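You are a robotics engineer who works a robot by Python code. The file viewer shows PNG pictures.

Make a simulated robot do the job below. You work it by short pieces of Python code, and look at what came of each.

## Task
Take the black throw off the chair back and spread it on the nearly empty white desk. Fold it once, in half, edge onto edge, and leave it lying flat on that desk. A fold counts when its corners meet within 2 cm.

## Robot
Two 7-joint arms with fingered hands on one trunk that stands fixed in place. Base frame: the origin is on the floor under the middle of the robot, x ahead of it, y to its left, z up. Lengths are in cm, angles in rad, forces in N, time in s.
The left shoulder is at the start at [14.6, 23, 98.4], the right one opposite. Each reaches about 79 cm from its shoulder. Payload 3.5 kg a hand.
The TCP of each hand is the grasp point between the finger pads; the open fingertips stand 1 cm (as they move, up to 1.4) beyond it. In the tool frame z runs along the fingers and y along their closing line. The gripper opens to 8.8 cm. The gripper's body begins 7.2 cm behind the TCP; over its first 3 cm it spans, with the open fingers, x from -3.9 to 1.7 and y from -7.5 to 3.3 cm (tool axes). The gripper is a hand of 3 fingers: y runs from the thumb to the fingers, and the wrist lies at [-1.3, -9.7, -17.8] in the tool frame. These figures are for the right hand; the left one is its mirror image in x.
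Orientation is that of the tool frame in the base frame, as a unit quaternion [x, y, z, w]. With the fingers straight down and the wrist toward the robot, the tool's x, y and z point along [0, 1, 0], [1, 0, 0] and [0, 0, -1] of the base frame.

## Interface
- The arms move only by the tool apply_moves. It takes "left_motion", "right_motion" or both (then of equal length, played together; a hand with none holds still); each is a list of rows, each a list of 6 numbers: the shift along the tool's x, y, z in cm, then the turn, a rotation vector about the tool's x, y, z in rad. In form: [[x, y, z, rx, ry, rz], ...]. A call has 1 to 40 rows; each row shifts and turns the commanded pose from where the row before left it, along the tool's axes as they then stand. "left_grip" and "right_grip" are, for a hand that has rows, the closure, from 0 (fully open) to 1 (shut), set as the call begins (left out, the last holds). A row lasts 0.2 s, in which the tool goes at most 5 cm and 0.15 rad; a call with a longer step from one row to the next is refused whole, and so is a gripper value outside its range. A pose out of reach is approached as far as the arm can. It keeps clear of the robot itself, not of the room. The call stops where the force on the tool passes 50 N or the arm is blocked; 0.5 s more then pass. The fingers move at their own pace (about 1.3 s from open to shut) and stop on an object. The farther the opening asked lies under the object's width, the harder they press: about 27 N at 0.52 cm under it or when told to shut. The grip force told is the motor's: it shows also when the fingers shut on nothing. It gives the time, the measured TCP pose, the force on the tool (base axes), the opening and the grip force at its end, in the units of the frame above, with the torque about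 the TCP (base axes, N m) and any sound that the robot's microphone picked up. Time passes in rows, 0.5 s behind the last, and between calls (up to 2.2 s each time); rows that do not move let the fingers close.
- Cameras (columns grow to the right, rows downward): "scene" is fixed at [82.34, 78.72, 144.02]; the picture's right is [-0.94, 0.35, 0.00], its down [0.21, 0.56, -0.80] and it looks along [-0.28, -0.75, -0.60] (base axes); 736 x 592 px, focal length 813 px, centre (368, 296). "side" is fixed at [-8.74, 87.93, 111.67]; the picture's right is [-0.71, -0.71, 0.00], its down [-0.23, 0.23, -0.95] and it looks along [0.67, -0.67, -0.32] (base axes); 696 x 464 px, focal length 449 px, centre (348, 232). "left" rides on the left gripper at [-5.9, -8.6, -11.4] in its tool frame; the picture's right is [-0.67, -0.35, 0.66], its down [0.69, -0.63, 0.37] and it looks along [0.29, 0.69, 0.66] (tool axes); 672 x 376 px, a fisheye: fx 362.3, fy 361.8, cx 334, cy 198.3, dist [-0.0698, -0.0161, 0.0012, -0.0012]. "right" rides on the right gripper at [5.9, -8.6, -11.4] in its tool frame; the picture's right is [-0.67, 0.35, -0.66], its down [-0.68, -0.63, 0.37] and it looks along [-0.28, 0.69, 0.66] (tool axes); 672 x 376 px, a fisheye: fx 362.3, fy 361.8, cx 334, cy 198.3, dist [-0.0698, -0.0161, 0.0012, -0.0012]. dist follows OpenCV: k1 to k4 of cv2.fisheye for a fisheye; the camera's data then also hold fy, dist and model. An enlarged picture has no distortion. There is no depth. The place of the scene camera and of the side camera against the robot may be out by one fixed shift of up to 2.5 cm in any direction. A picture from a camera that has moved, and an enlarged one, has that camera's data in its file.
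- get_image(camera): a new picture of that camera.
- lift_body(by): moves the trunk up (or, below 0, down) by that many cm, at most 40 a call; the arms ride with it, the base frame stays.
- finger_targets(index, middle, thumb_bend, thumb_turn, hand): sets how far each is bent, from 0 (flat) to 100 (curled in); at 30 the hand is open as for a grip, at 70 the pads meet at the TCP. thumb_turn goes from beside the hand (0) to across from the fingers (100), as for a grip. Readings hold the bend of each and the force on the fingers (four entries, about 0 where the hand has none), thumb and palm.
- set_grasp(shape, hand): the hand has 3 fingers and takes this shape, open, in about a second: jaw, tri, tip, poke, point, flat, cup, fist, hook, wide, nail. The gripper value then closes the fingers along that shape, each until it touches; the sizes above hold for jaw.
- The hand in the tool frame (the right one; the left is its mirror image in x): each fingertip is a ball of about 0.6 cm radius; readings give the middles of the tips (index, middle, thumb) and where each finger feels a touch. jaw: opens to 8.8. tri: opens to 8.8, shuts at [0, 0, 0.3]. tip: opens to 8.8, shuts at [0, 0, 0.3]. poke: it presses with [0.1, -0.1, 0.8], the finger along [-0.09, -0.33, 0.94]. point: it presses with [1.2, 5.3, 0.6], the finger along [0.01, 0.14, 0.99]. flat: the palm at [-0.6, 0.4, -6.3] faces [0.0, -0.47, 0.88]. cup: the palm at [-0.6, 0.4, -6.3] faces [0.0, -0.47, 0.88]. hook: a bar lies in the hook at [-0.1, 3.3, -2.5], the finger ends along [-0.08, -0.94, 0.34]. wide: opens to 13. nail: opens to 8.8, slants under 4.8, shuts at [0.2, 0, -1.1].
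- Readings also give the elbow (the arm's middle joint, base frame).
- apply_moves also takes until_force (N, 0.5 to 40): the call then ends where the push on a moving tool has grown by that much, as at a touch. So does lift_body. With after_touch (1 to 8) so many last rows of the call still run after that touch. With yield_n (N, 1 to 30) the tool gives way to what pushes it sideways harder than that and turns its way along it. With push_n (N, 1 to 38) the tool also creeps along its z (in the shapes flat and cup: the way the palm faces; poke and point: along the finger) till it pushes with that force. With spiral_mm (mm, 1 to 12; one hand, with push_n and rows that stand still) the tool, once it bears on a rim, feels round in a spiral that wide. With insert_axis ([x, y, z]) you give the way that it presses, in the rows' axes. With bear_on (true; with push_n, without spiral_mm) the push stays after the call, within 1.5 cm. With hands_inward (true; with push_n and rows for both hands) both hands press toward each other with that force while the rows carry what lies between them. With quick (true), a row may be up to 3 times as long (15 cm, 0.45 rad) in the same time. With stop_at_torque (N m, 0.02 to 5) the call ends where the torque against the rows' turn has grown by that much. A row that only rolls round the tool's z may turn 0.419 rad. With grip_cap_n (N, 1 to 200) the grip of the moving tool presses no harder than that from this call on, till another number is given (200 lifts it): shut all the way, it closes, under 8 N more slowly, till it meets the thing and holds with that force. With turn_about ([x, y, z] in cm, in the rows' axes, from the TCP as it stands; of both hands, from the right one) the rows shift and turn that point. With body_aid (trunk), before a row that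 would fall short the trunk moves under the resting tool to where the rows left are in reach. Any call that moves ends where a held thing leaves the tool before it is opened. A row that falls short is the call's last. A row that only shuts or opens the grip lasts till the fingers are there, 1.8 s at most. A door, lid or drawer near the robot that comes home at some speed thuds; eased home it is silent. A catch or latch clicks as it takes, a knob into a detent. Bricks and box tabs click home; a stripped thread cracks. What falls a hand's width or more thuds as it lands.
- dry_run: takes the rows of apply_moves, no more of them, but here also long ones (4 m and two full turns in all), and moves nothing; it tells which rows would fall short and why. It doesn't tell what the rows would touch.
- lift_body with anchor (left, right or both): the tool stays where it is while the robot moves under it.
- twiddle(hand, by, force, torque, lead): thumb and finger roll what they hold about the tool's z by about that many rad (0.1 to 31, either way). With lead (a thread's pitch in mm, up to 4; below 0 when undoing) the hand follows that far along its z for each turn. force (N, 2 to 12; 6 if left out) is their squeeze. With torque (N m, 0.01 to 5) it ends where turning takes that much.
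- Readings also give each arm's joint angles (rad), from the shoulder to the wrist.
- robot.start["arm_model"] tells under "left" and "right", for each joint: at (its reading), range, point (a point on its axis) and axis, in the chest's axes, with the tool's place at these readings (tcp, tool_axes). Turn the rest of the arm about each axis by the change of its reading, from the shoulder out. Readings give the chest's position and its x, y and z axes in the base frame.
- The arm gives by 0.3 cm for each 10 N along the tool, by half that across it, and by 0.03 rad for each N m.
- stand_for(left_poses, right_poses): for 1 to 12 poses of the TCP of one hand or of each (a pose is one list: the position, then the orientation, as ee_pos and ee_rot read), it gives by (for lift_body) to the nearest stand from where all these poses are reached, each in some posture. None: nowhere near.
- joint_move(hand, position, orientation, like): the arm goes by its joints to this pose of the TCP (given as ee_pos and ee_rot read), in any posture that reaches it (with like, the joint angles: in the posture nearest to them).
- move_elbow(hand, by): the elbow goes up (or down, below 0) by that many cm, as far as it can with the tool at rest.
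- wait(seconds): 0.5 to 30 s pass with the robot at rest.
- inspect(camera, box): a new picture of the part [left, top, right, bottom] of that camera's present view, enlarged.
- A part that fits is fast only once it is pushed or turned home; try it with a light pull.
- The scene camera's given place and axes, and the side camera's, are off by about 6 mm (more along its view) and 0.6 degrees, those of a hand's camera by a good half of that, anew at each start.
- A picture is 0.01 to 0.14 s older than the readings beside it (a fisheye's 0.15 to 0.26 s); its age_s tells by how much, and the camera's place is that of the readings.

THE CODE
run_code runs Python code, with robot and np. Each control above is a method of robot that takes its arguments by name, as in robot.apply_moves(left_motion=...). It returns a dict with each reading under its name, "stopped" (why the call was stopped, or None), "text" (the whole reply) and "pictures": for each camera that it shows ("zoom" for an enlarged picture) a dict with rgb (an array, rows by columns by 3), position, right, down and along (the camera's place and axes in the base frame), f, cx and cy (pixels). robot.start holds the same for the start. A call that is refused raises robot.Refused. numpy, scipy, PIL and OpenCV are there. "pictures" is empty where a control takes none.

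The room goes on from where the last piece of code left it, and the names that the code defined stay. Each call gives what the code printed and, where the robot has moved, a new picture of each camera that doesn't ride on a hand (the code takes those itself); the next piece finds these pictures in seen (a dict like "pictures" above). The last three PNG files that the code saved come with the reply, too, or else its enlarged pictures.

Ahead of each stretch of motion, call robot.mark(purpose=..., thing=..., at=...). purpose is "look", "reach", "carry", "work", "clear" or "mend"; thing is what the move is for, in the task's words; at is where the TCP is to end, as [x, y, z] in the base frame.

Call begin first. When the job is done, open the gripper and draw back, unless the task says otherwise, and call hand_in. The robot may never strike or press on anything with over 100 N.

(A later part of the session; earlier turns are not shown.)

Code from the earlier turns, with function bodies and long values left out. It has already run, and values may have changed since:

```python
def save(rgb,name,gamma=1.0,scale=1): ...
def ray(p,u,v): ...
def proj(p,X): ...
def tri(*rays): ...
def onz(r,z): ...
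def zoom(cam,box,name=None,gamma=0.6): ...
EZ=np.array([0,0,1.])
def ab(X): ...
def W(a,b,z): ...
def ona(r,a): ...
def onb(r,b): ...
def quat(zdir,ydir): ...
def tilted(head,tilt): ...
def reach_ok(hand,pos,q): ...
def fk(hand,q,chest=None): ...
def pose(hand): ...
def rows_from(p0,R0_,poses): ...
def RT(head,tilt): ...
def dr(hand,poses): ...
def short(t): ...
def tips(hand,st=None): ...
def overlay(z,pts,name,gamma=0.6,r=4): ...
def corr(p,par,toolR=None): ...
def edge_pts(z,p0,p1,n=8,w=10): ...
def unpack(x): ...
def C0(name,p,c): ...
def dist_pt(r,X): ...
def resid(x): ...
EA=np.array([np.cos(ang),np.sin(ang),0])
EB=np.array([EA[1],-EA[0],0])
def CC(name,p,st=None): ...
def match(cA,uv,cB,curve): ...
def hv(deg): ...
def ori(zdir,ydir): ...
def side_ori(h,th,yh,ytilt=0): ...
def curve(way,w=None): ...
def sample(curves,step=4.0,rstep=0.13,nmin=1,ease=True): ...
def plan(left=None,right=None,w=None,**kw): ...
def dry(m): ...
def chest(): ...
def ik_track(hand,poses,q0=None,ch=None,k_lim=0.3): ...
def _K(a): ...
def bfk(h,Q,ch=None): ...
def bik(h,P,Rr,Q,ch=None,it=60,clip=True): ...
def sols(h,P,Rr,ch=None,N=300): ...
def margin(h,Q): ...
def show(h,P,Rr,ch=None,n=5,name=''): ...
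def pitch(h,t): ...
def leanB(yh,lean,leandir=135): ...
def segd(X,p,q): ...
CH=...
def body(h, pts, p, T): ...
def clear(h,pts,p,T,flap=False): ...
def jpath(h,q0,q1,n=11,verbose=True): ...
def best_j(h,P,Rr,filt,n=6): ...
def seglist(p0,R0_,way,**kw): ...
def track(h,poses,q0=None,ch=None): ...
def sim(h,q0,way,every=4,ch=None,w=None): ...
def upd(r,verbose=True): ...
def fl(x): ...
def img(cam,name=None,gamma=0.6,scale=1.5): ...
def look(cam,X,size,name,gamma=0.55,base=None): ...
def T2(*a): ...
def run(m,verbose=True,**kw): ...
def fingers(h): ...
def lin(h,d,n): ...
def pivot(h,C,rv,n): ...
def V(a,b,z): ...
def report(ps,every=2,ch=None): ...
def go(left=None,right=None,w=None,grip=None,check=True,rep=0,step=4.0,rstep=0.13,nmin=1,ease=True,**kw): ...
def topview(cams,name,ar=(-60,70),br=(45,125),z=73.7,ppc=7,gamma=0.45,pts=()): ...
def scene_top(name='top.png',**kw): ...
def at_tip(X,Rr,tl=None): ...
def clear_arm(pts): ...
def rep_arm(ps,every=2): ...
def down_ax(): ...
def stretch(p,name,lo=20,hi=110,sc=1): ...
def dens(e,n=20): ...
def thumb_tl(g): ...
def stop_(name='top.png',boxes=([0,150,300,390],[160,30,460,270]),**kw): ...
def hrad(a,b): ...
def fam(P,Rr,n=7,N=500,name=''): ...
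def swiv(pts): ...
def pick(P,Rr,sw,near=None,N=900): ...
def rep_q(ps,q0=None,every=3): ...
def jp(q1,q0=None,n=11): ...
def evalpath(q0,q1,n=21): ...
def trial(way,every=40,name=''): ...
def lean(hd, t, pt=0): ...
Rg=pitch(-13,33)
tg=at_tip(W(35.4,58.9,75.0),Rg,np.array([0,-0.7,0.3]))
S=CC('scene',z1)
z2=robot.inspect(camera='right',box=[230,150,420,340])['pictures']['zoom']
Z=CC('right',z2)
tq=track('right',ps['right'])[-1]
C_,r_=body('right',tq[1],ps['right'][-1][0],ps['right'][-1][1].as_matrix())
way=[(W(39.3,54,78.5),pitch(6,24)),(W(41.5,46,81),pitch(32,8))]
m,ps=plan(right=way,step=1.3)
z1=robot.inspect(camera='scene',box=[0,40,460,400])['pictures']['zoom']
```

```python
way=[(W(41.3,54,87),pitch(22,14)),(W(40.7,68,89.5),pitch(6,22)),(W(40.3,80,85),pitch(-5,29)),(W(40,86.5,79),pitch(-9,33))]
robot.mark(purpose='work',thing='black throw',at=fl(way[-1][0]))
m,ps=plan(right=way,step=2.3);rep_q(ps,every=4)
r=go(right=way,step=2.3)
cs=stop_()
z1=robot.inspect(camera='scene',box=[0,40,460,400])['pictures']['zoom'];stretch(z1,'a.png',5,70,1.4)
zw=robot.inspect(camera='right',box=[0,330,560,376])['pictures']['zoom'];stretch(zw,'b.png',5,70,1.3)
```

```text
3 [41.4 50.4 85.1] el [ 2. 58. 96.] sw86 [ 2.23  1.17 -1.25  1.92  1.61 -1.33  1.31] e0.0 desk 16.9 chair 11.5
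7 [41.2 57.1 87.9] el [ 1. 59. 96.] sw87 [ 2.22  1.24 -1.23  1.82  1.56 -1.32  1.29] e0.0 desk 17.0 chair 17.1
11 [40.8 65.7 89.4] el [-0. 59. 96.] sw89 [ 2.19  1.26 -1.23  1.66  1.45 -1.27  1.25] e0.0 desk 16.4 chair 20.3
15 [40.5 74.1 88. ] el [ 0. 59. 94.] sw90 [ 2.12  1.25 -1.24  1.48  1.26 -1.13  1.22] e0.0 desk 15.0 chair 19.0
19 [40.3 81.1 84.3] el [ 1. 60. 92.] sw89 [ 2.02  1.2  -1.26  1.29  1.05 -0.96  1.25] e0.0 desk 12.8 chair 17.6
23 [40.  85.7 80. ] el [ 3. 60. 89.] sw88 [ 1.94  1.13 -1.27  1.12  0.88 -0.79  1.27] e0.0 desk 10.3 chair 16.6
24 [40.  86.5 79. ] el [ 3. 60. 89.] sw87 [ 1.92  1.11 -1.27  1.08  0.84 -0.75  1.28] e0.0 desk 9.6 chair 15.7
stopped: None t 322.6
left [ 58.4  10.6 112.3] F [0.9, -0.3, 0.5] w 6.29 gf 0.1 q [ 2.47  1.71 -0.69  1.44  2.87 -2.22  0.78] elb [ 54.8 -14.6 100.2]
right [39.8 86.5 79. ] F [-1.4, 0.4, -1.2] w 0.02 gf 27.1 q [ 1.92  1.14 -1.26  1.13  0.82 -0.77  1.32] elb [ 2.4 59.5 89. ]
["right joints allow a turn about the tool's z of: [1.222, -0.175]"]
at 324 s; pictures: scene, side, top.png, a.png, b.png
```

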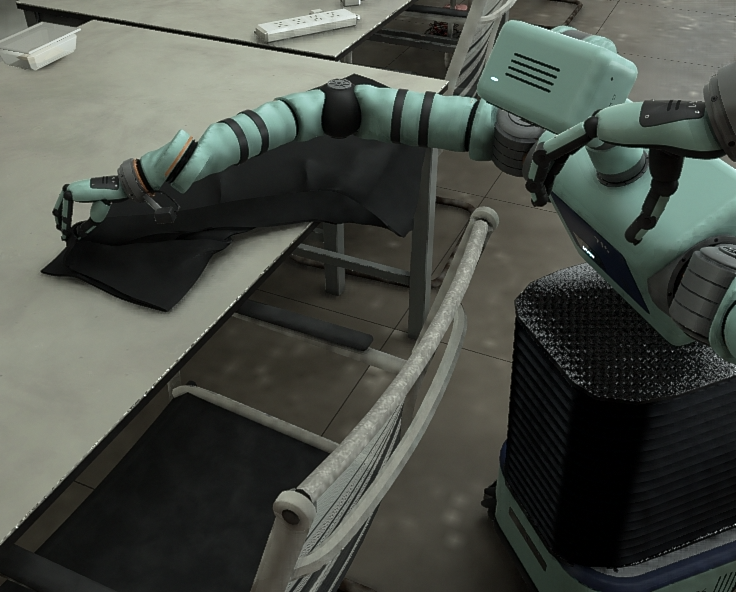

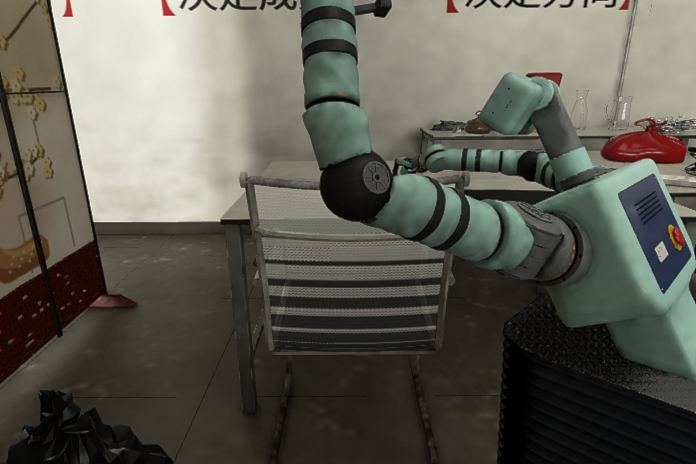

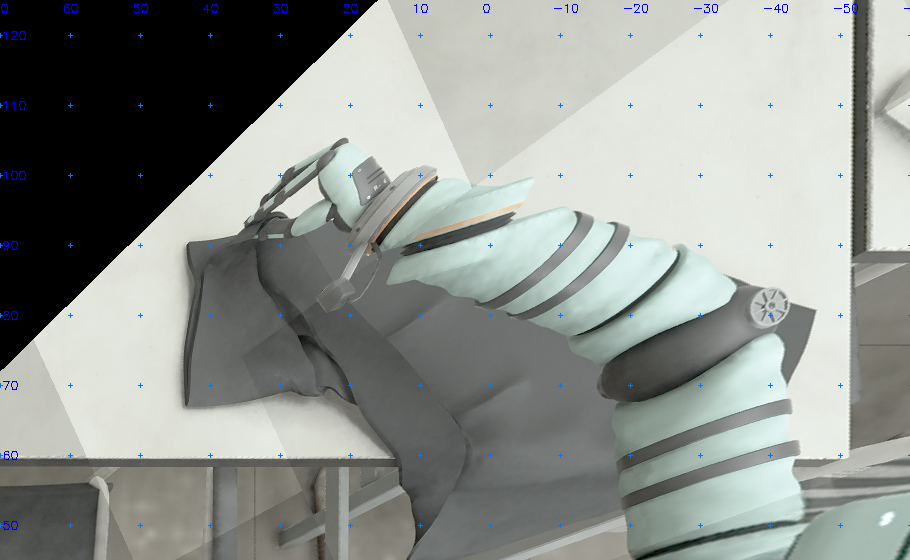

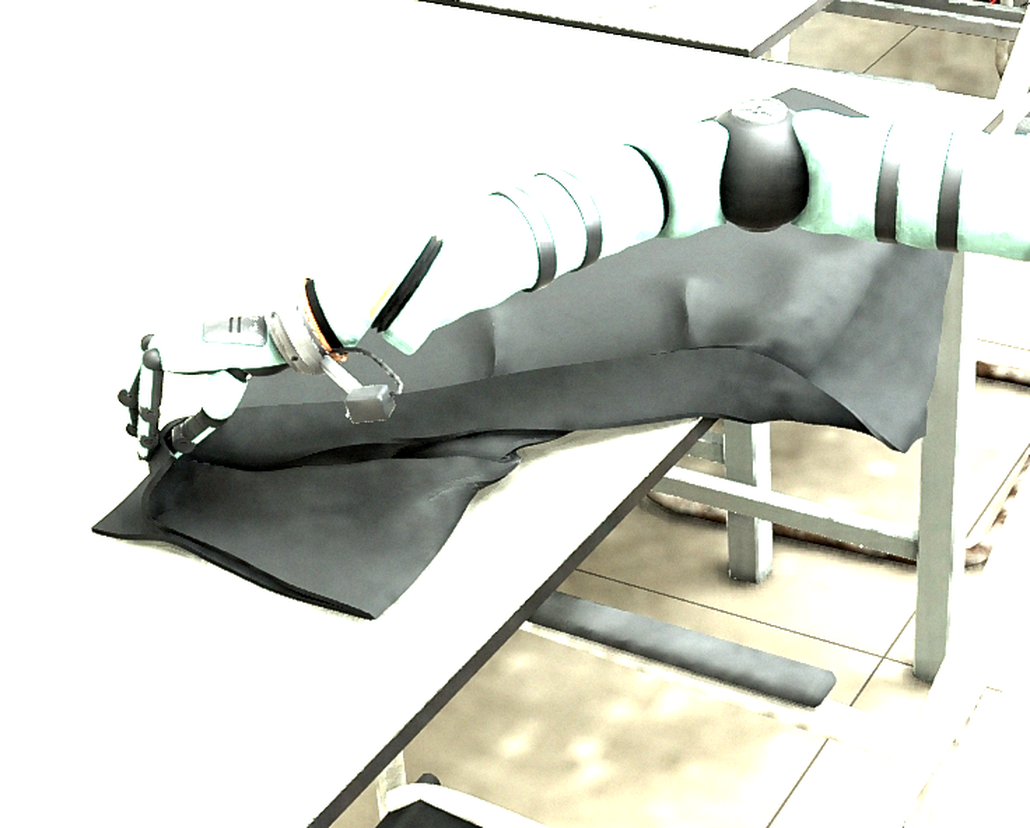

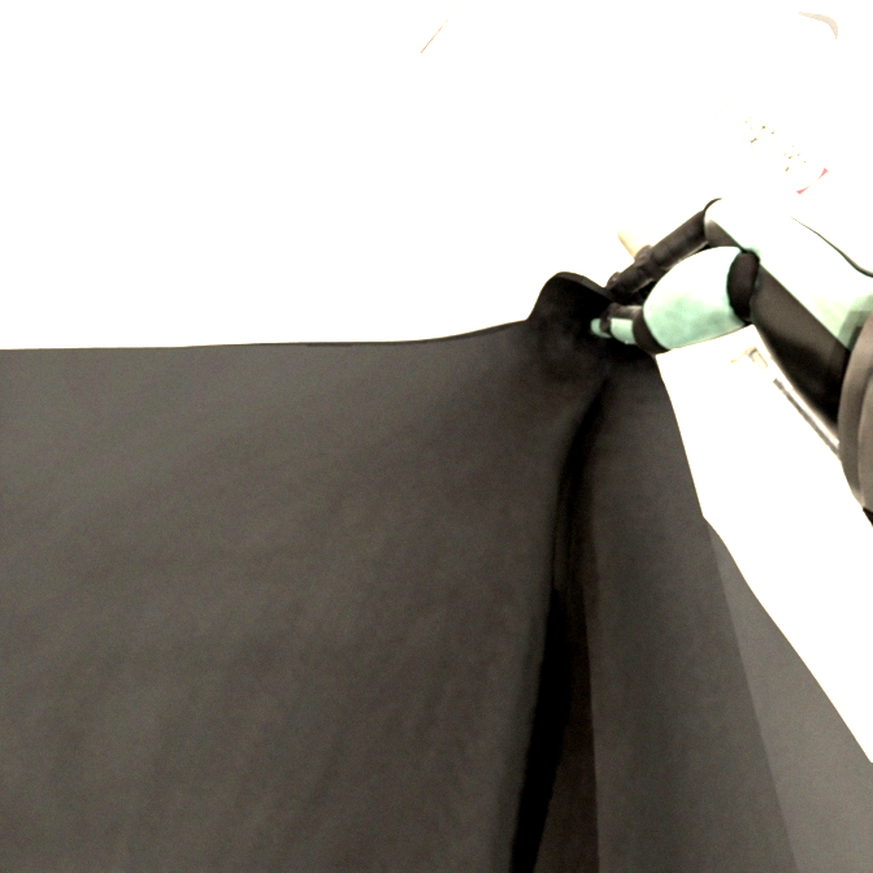

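```python
z1=robot.inspect(camera='scene',box=[25,200,205,330])['pictures']['zoom'];stretch(z1,'a.png',0,70,1.4);S=CC('scene',z1)
zl=look('left',W(40,80,75),90,'left.png',0.45)
c1=img('right',scale=1.4)
```

```text
at 324 s; pictures: a.png, left.png, right.png
```

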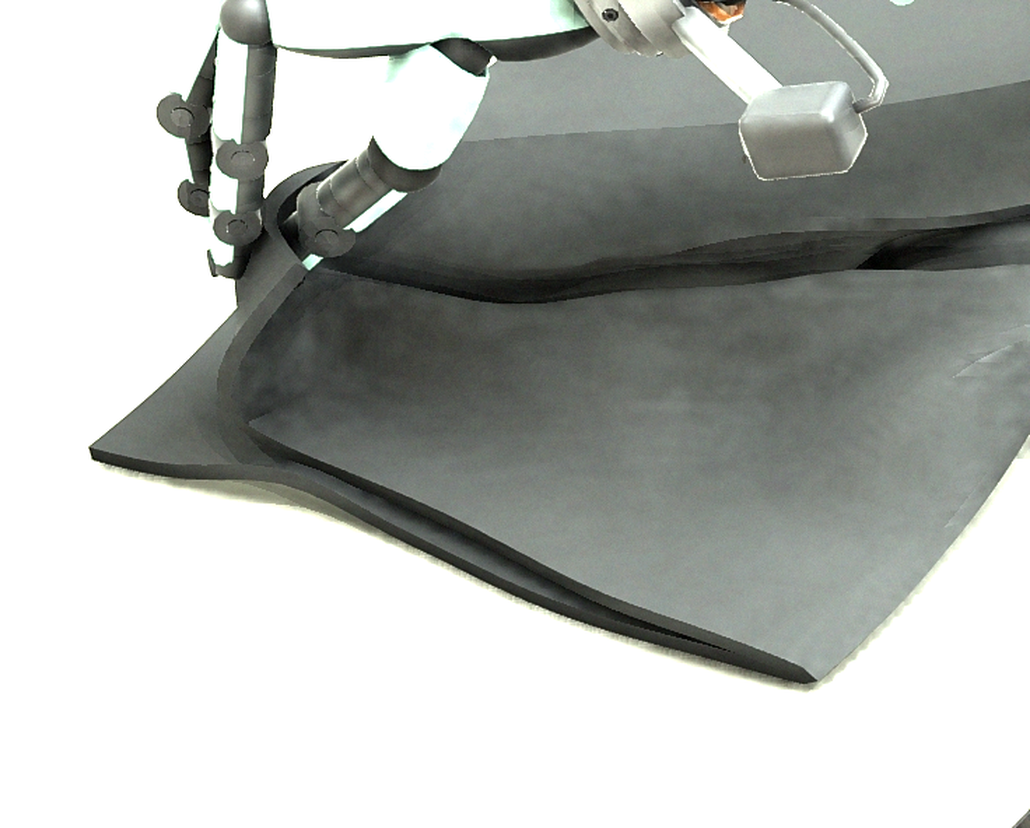

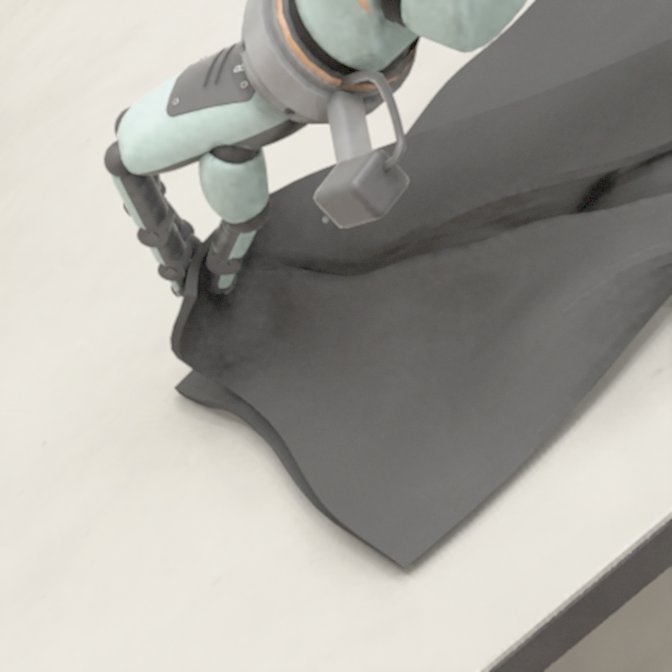

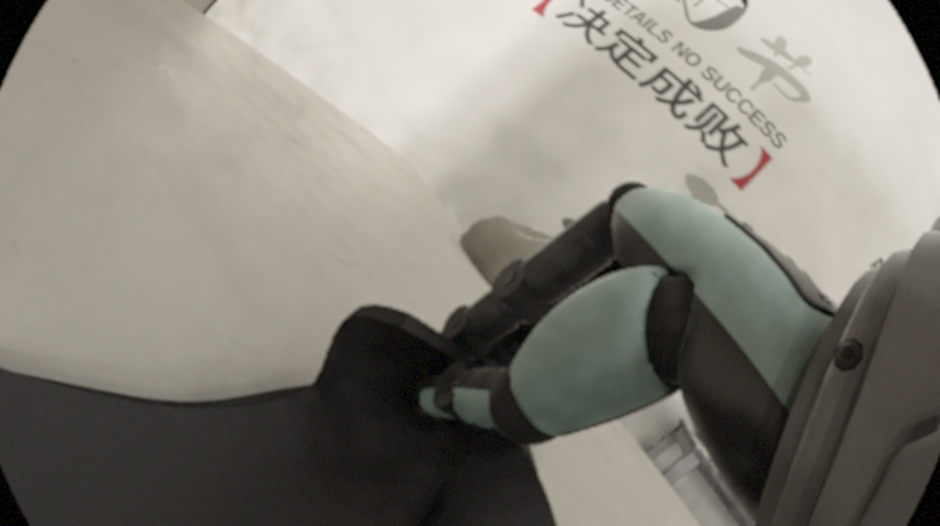

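```python
Rr=pitch(-9,31)
robot.mark(purpose='carry',thing='black throw',at=fl(W(39.9,87.7,75.8)))
r=go(right=[(W(39.9,87.7,75.8),Rr)],step=1.0)
z1=robot.inspect(camera='scene',box=[25,200,205,330])['pictures']['zoom'];stretch(z1,'c.png',0,70,1.2)
p0,Rn=pose('right')
way=[(p0+1.5*EZ,Rn),(p0+8.5*EZ-1*EB-0.5*EA,pitch(-9,28))]
robot.mark(purpose='clear',thing='black throw',at=fl(way[-1][0]))
r=go(right=way,w=[5.,3.],step=2.4,ease=False,grip=0.4)
z1=robot.inspect(camera='scene',box=[0,40,460,400])['pictures']['zoom'];stretch(z1,'a.png',5,70,1.4)
cs=stop_()
```

```text
stopped: None t 324.7
left [ 58.4  10.6 112.3] F [-0.1, -0.8, 0.0] w 6.29 gf 0.1 q [ 2.47  1.71 -0.69  1.44  2.87 -2.22  0.78] elb [ 54.8 -14.6 100.2]
right [39.9 87.6 75.9] F [-1.3, 0.3, -0.1] w 0.02 gf 26.5 q [ 1.89  1.09 -1.28  1.02  0.86 -0.7   1.24] elb [ 3.3 59.3 87.8]
["right joints allow a turn about the tool's z of: [1.047, -0.175]"]
stopped: None t 328.4
left [ 58.4  10.5 112.2] F [-0.2, 0.6, 0.2] w 6.29 gf 0.1 q [ 2.45  1.72 -0.69  1.44  2.86 -2.21  0.76] elb [ 54.8 -14.4 100.2]
right [39.2 86.7 84.3] F [-0.1, -0.1, 0.8] w 5.3 gf 0.0 q [ 2.04  1.12 -1.26  1.    1.17 -0.87  1.01] elb [ 3.2 59.1 92.3]
["right joints allow a turn about the tool's z of: [1.047, -0.349]"]
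at 328 s; pictures: scene, side, c.png, a.png, top.png
```

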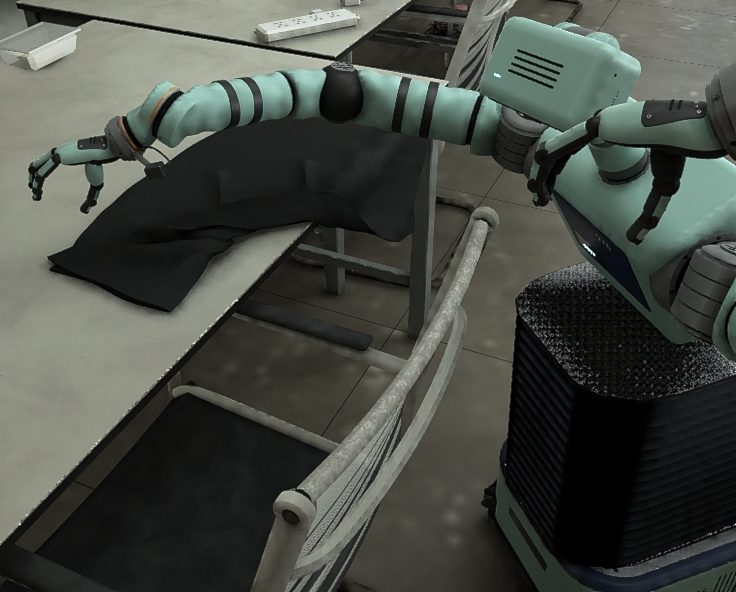

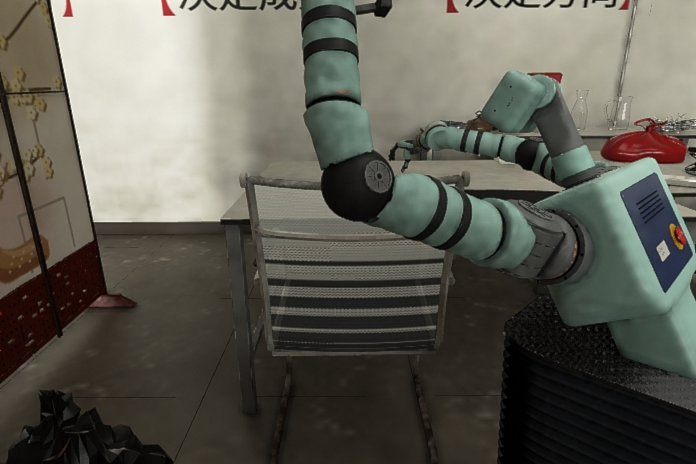

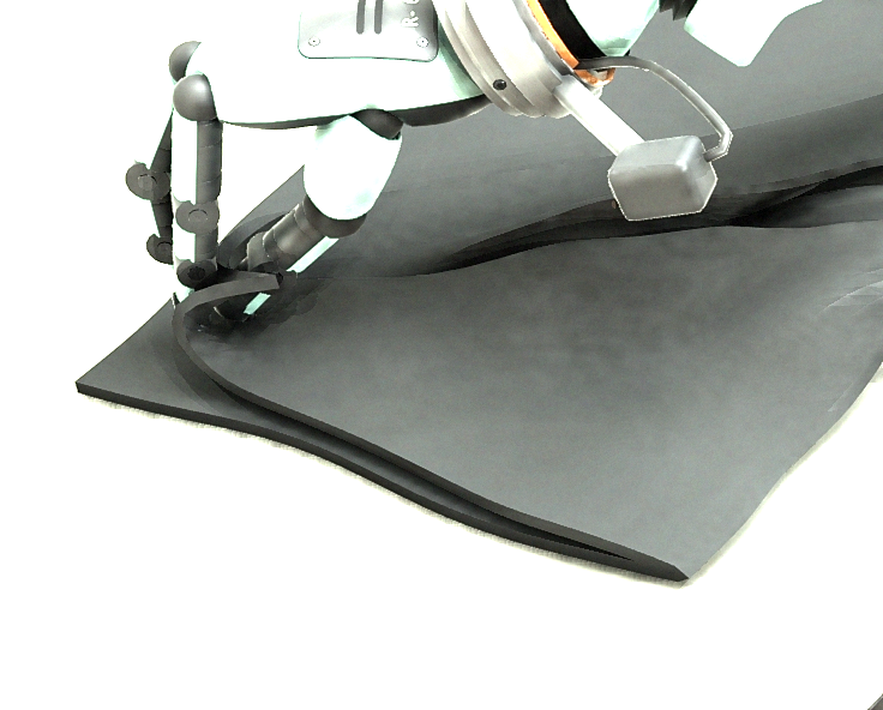

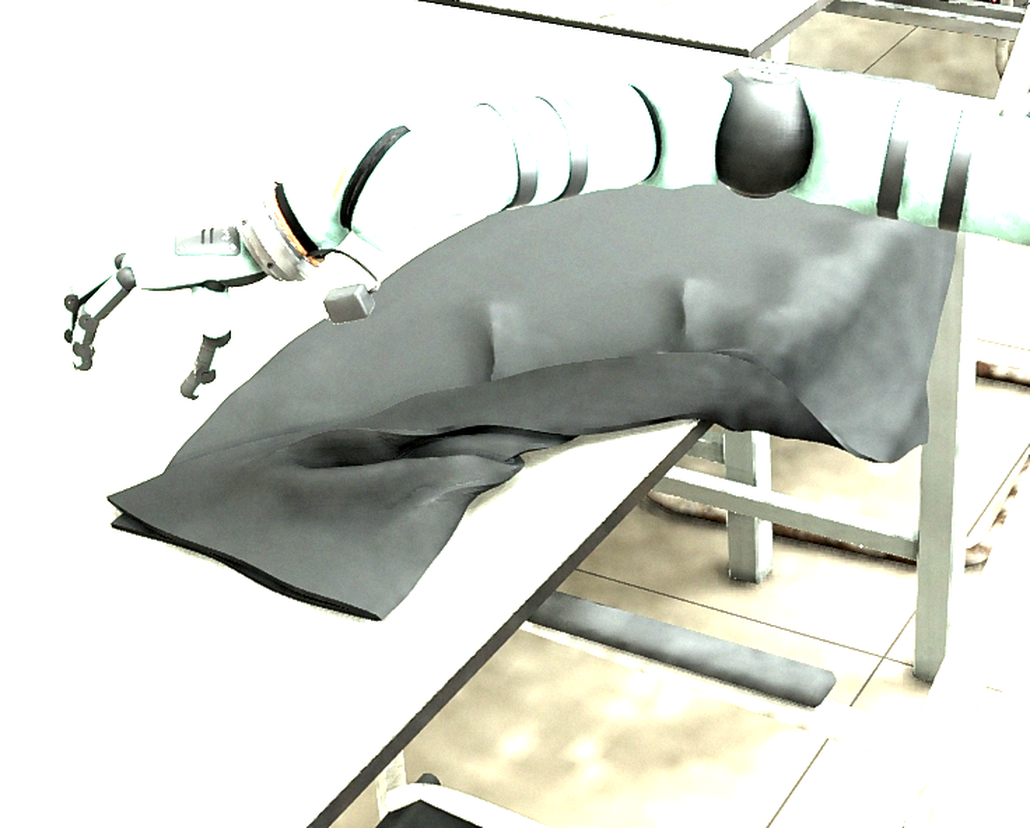

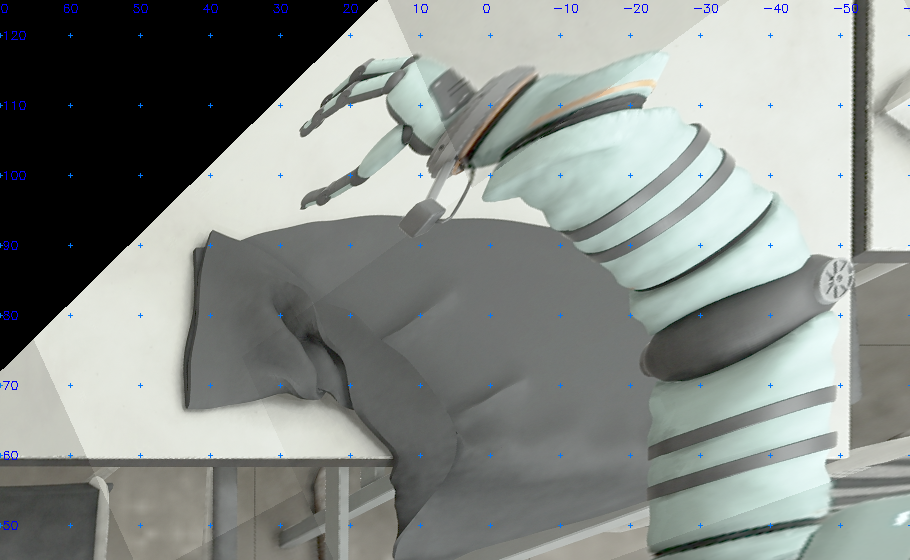

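```python
Rq=pitch(-68,0)
way=[(W(20,88,87),pitch(-26,18)),(W(-10,86,86),pitch(-50,6)),(W(-33,81,81),Rq)]
robot.mark(purpose='reach',thing='black throw',at=fl(way[-1][0]))
m,ps=plan(right=way,step=4.5);rep_q(ps,every=4)
r=go(right=way,step=4.5,grip=0.0)
cs=stop_()
z1=robot.inspect(camera='scene',box=[0,40,460,400])['pictures']['zoom'];stretch(z1,'a.png',5,70,1.4)
zw=robot.inspect(camera='right',box=[0,330,560,376])['pictures']['zoom'];stretch(zw,'b.png',5,120,1.2);ZW=CC('right',zw)
```

```text
3 [27.3 87.8 86.5] el [-5. 59. 94.] sw89 [ 2.04  1.4  -1.26  1.24  1.32 -1.12  1.15] e0.0 desk 14.9 chair 22.4
7 [11.4 87.9 86.9] el [-14.  57.  96.] sw88 [ 2.02  1.74 -1.27  1.44  1.51 -1.31  1.24] e0.0 desk 16.9 chair 29.4
11 [-6.1 86.5 86.2] el [-23.  51.  97.] sw86 [ 1.98  2.08 -1.32  1.48  1.7  -1.37  1.18] e0.0 desk 19.3 chair 35.0
15 [-21.6  83.9  84.2] el [-27.  46.  97.] sw82 [ 1.96  2.31 -1.46  1.4   1.82 -1.31  1.03] e0.0 desk 20.1 chair 36.0
19 [-33.  81.  81.] el [-29.  43.  96.] sw78 [ 1.99  2.42 -1.64  1.25  1.89 -1.23  0.87] e0.0 desk 18.8 chair 36.4
stopped: None t 333.5
left [ 58.3  10.7 112.3] F [-0.1, 0.4, -0.4] w 6.29 gf 0.1 q [ 2.45  1.71 -0.69  1.44  2.86 -2.21  0.77] elb [ 54.8 -14.6 100.1]
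right [-32.7  80.8  80.8] F [-0.1, 0.2, 0.1] w 8.49 gf 0.0 q [ 2.02  2.44 -1.62  1.27  1.87 -1.26  0.89] elb [-29.3  42.5  96.2]
["right joints allow a turn about the tool's z of: [1.571, -1.047]"]
at 334 s; pictures: scene, side, top.png, a.png, b.png
```

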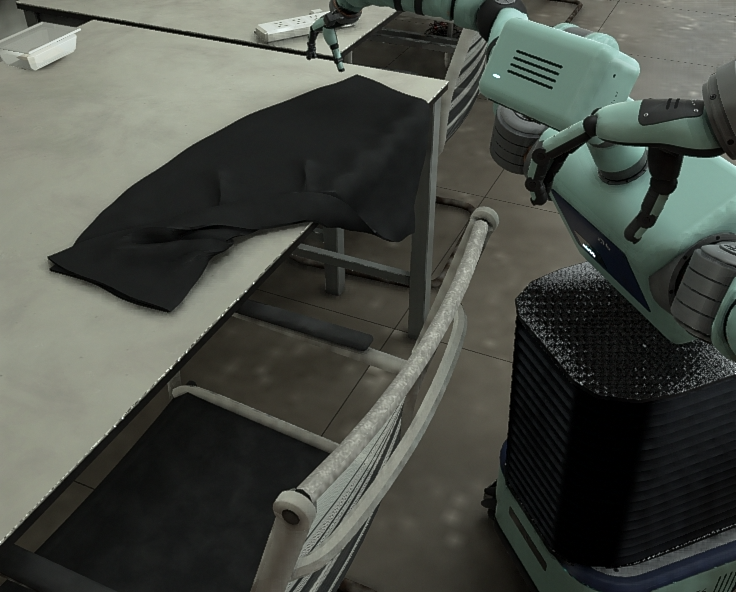

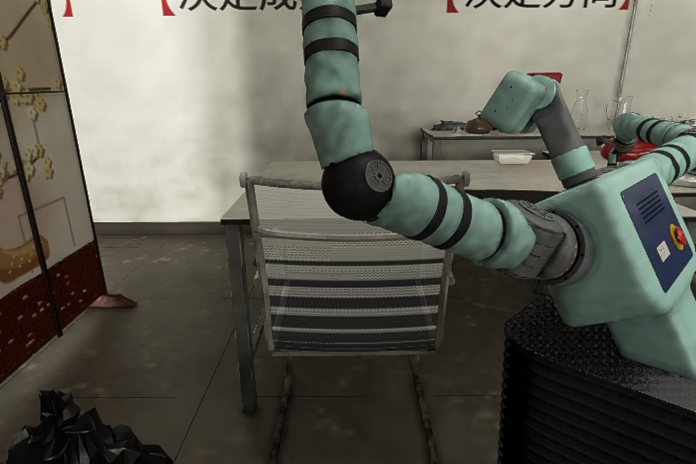

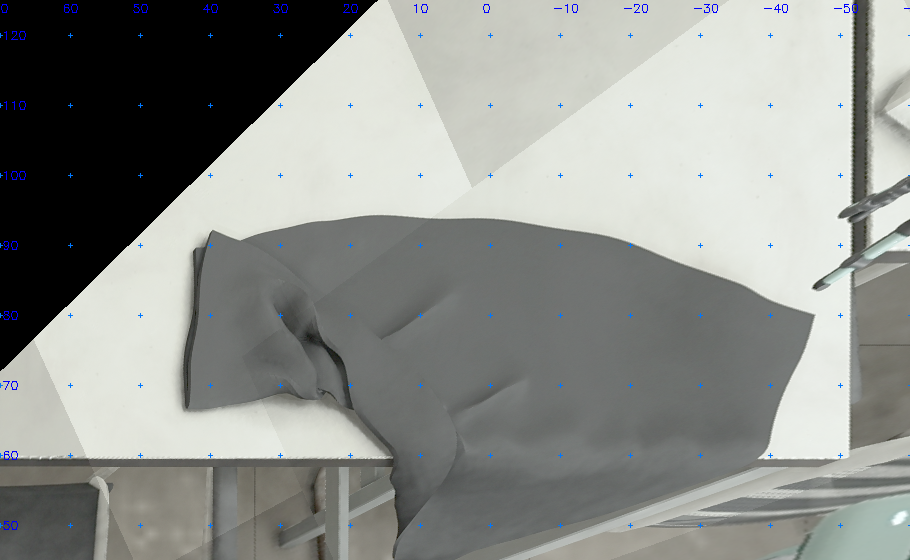

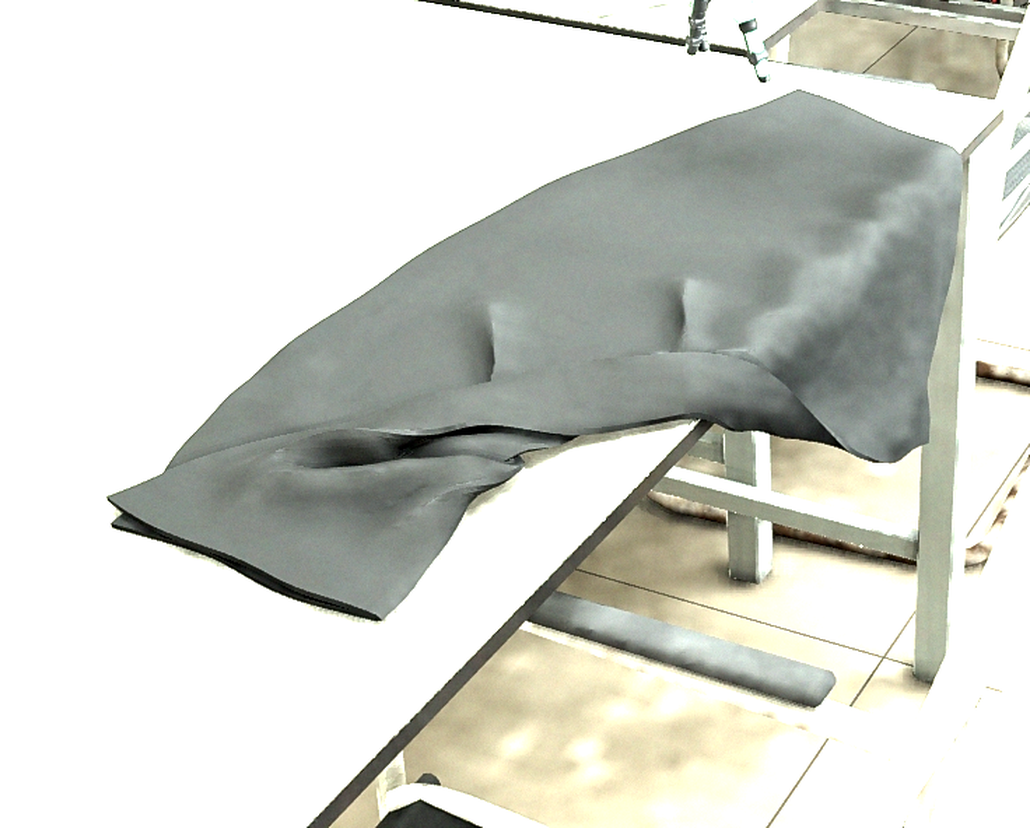

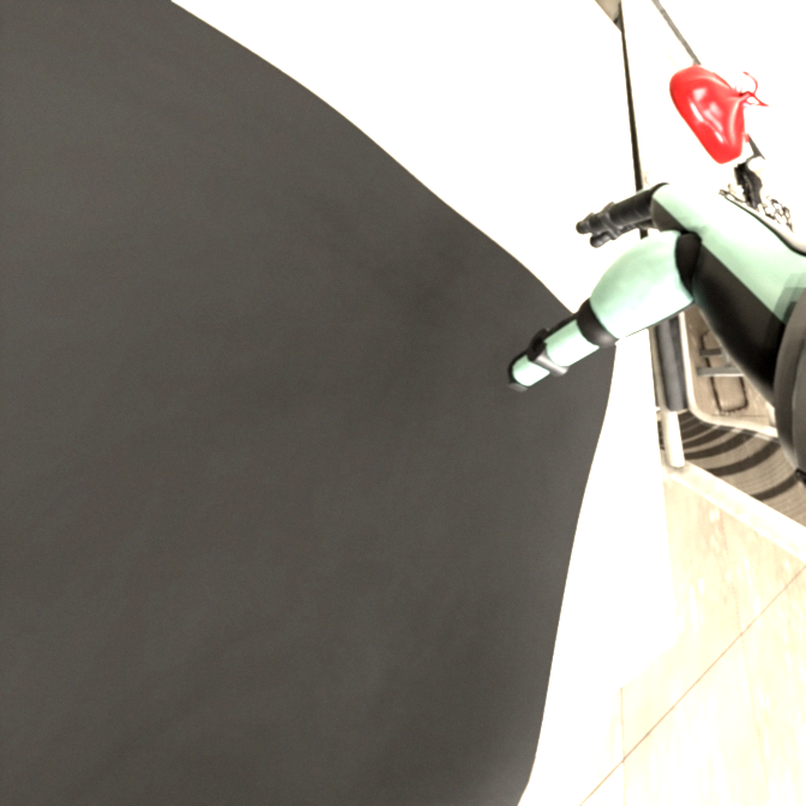

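```python
Rb_=pitch(-109,-0.5)
way=[(W(-40.5,79,77.5),pitch(-100,0)),(W(-42.6,78.4,75.1),Rb_)]
robot.mark(purpose='reach',thing='black throw',at=fl(W(-42.6,78.4,74.2)))
m,ps=plan(right=way,step=3);rep_q(ps,every=3)
r=go(right=way,step=3);fingers('right')
z2=robot.inspect(camera='right',box=[150,80,450,376])['pictures']['zoom'];save(z2['rgb'],'b.png',0.5,1.2);Z=CC('right',z2)
```

```text
2 [-36.9  79.9  79.7] el [-29.  43.  97.] sw73 [ 1.93  2.42 -1.67  1.22  1.82 -1.27  1.18] e0.0 desk 18.2 chair 36.5
5 [-41.6  78.7  76.4] el [-28.  45.  97.] sw63 [ 1.87  2.35 -1.82  1.1   1.82 -1.28  1.46] e0.0 desk 15.3 chair 36.3
6 [-42.6  78.4  75.1] el [-28.  45.  97.] sw60 [ 1.88  2.32 -1.88  1.06  1.84 -1.27  1.52] e0.0 desk 14.0 chair 36.3
stopped: None t 335.4
left [ 58.3  10.7 112.4] F [0.2, -0.9, -0.1] w 6.29 gf 0.0 q [ 2.46  1.71 -0.69  1.44  2.86 -2.22  0.77] elb [ 54.8 -15.  100.3]
right [-42.8  78.4  75.1] F [0.1, -0.2, 0.8] w 8.49 gf 0.1 q [ 1.88  2.33 -1.88  1.04  1.86 -1.26  1.48] elb [-28.   45.5  96.5]
["right joints allow a turn about the tool's z of: [0.698, -1.222]"]
right tips [array([-46.8,  81. ,  74.7]), array([-47.7,  79.7,  74.7]), array([-38.4,  76.2,  75. ])] ff [0.0, 0.1, 0.0, 0.0, 0.0, 0.1] bend [31.0, 30.0, 32.0, 97.0]
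at 335 s; pictures: scene, side, b.png
```

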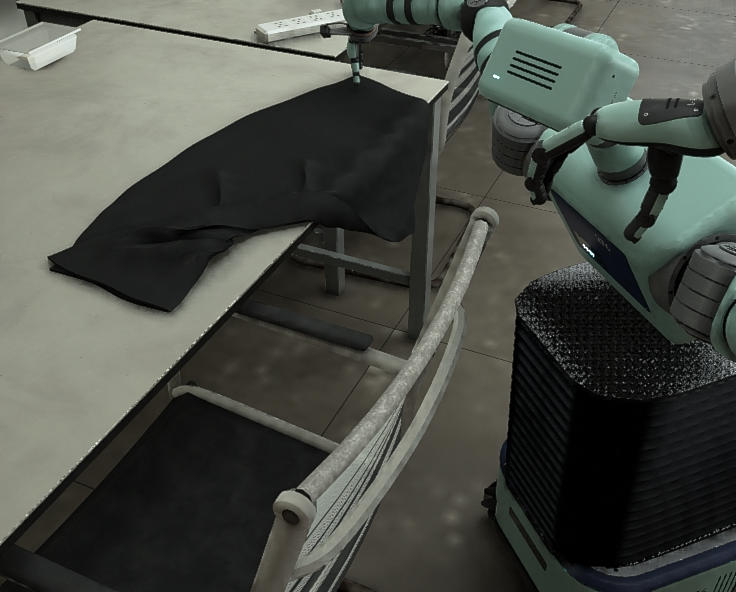

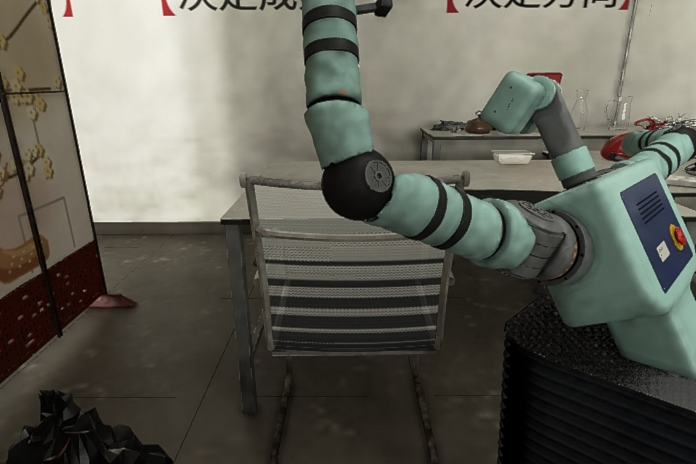

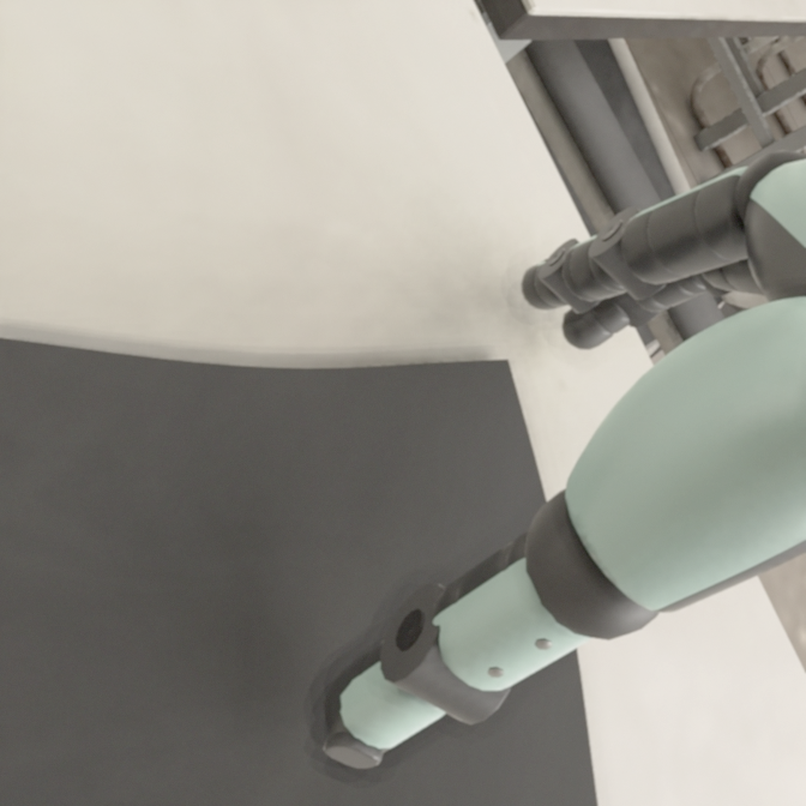

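```python
import inspect as _i
cs=stop_()
c=look('scene',W(-45,78,74),150,'z1.png')
p=robot.get_image(camera='right')['pictures']['right']; stretch(p,'r.png',0,140,1.5)
fingers('right'); print(ab(pose('right')[0]))
```

```text
right tips [array([-46.8,  81. ,  74.7]), array([-47.7,  79.7,  74.7]), array([-38.4,  76.2,  75. ])] ff [0.0, 0.1, 0.0, 0.0, 0.0, 0.1] bend [31.0, 30.0, 32.0, 97.0]
[-42.8  78.4  75.1]
at 335 s; pictures: top.png, z1.png, r.png
```

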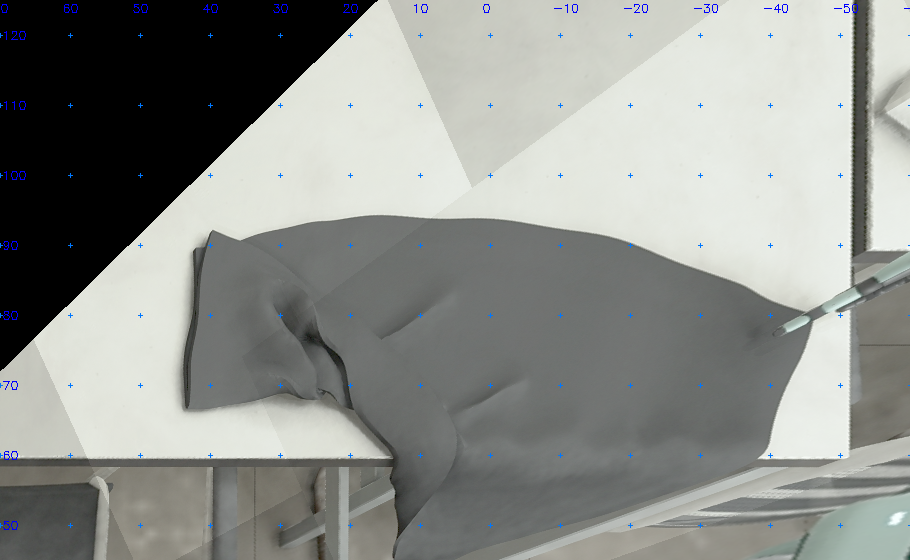

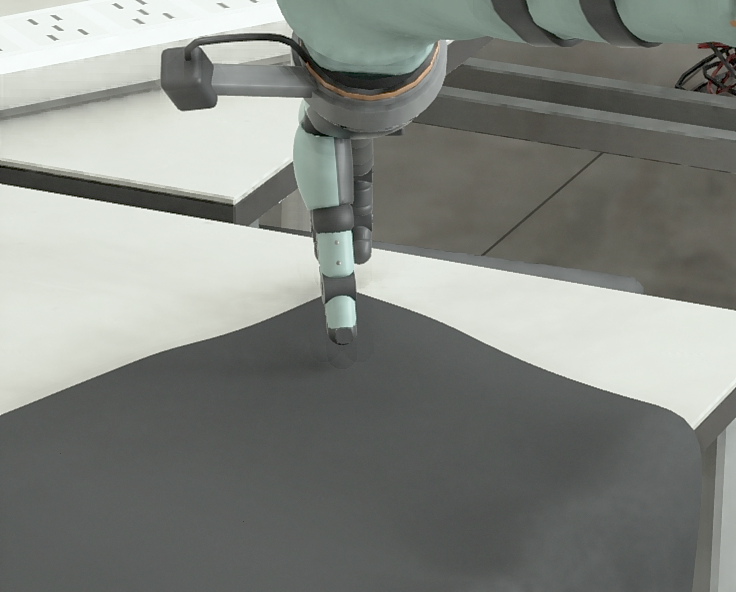

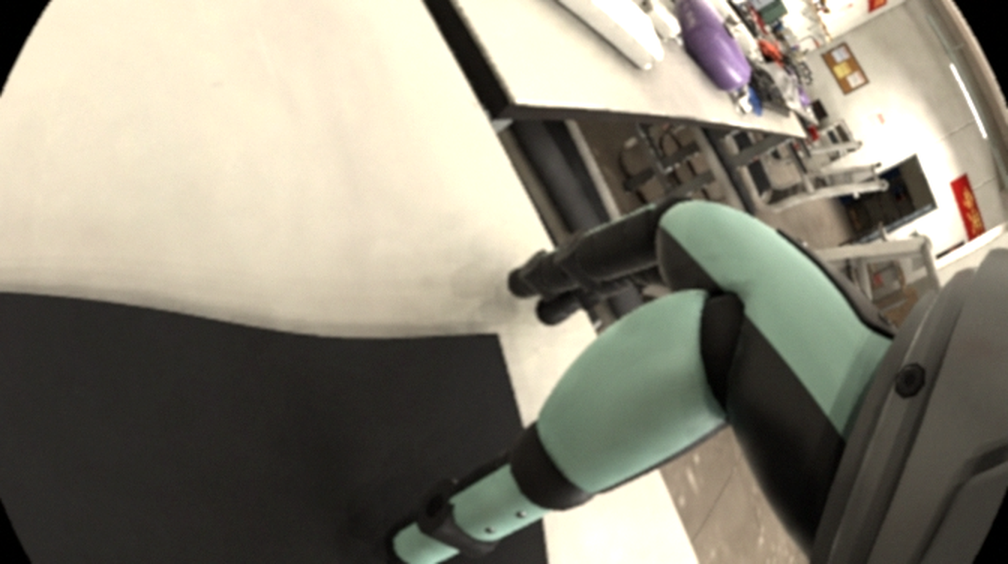

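```python
robot.mark(purpose="reach",thing="far-right corner of the black throw",at=fl(W(-42.8,78.4,74.2)))
r=run({'right_motion':lin('right',[0,0,-1.3],4)},until_force=2.5);fingers('right')
r=run({'right_motion':[[0]*6]*14},push_n=5,right_grip=1.0);fingers('right')
c=look('scene',W(-45,78,74),120,'z1.png')
p=robot.get_image(camera='right')['pictures']['right']; stretch(p,'r.png',0,140,1.5)
```

```text
stopped: stopped in row 4 (right hand): the force on the tool changed by as much as was asked; the commanded pose now lies on the row's line, as far along as the tool got t 336.9
left [ 58.3  10.7 112.3] F [0.0, -0.5, -0.4] w 6.29 gf 0.1 q [ 2.46  1.71 -0.69  1.43  2.86 -2.22  0.77] elb [ 54.8 -15.  100.3]
right [-42.7  78.3  74.1] F [0.4, -0.4, 1.8] w 8.51 gf 0.1 q [ 1.92  2.33 -1.92  1.05  1.84 -1.25  1.49] elb [-27.8  45.1  96. ]
["right joints allow a turn about the tool's z of: [0.698, -1.222]", "stopped in row 4 (right hand): the force on the tool changed by as much as was asked; the commanded pose now lies on the row's line, as far along as the tool got"]
right tips [array([-46.7,  80.9,  73.7]), array([-47.6,  79.6,  73.7]), array([-38.2,  76.1,  74. ])] ff [0.0, 0.0, 0.0, 0.0, 0.0, 0.0] bend [31.0, 30.0, 32.0, 97.0]
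stopped: None t 340.8
left [ 58.4  10.7 112.2] F [-0.2, 0.0, -0.8] w 6.29 gf 0.1 q [ 2.46  1.71 -0.69  1.43  2.86 -2.22  0.77] elb [ 54.8 -15.  100.3]
right [-42.7  78.2  74.3] F [-1.2, -2.7, 7.3] w 0.78 gf 26.8 q [ 1.92  2.33 -1.92  1.05  1.84 -1.25  1.49] elb [-27.7  45.2  96. ]
["right joints allow a turn about the tool's z of: [0.698, -1.222]"]
right tips [array([-44.5,  79.5,  73.7]), array([-42.7,  77.2,  74.2]), array([-42. ,  78.2,  74.4])] ff [7.6, 0.0, 0.1, 0.1, 0.0, 0.1] bend [51.0, 73.0, 62.0, 100.0]
at 342 s; pictures: scene, side, z1.png, r.png
```

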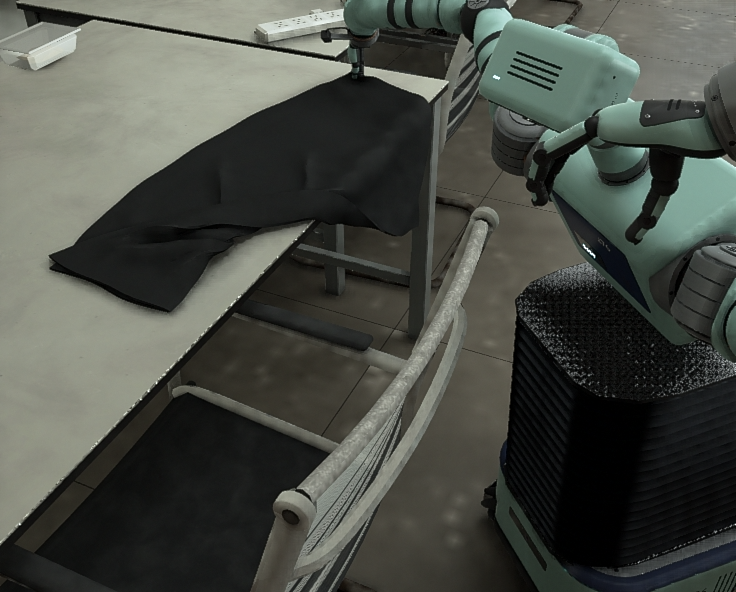

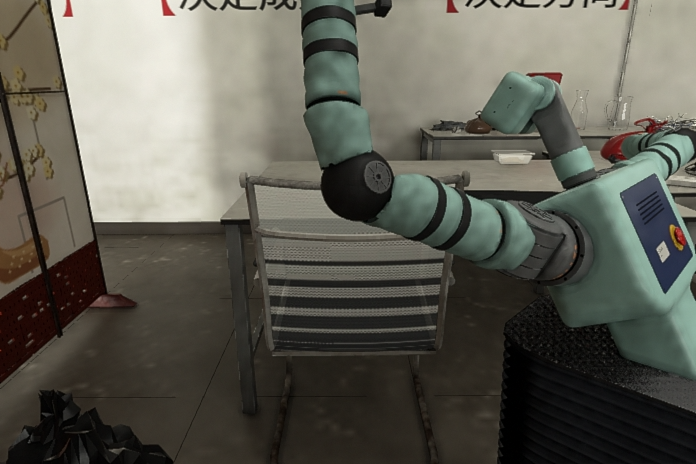

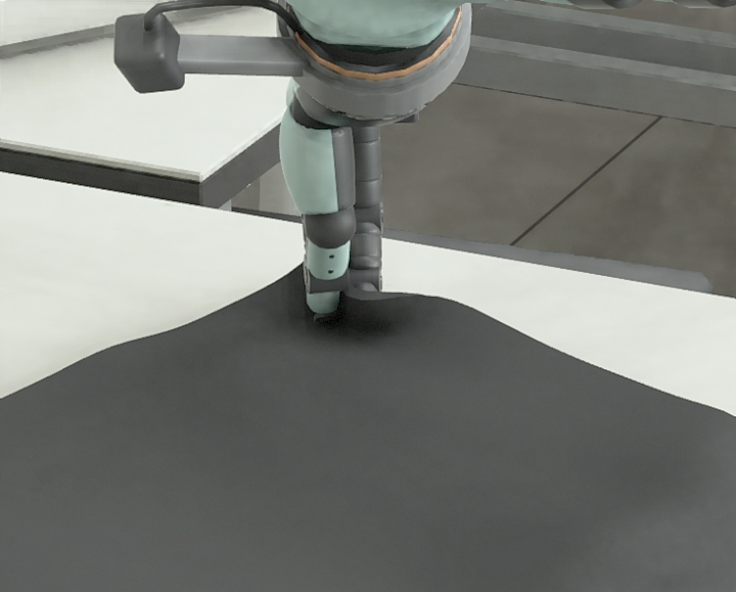

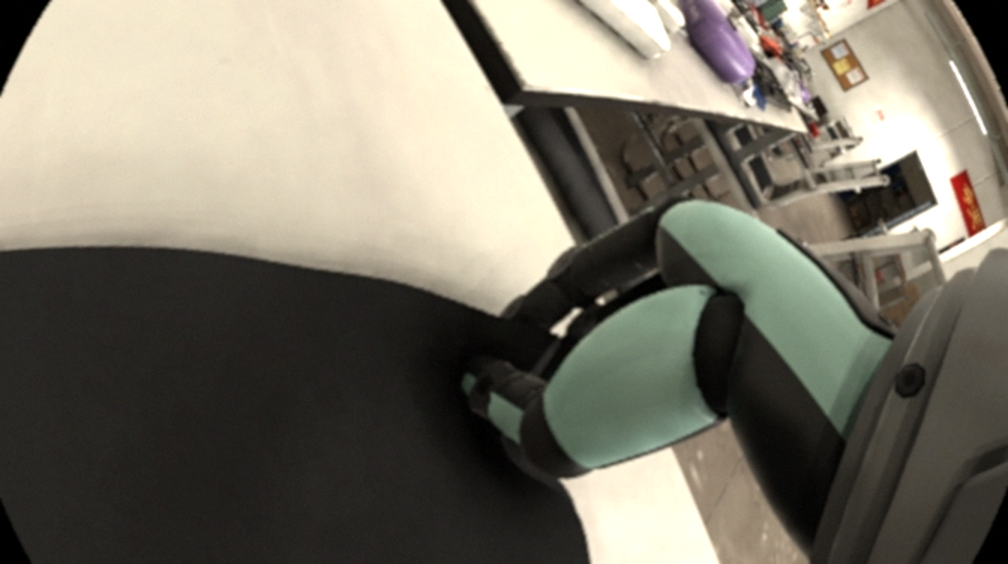

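```python
robot.mark(purpose="work",thing="far-right corner of the black throw",at=fl(W(-43,78.8,76.0)))
r=run({'right_motion':lin('right',W(-43,78.8,76.0)-pose('right')[0],3)+[[0]*6]*2});fingers('right')
c=look('scene',W(-45,78,74),120,'z1.png')
p=robot.get_image(camera='right')['pictures']['right']; stretch(p,'r.png',0,140,1.5)
```

```text
stopped: None t 343.4
left [ 58.4  10.8 112.2] F [-0.5, -0.1, -0.2] w 6.29 gf 0.1 q [ 2.45  1.71 -0.69  1.44  2.86 -2.21  0.77] elb [ 54.8 -14.5 100.4]
right [-43.   79.   75.5] F [-0.2, -0.3, -0.2] w 0.7 gf 27.3 q [ 1.91  2.31 -1.88  0.98  1.87 -1.28  1.45] elb [-27.5  45.9  96.1]
["right joints allow a turn about the tool's z of: [0.524, -1.222]"]
right tips [array([-44. ,  79.8,  75.3]), array([-43. ,  77.9,  75.2]), array([-42.9,  79.5,  75.7])] ff [0.1, 0.0, 0.0, 0.0, 0.0, 0.1] bend [66.0, 73.0, 68.0, 99.0]
at 344 s; pictures: scene, side, z1.png, r.png
```

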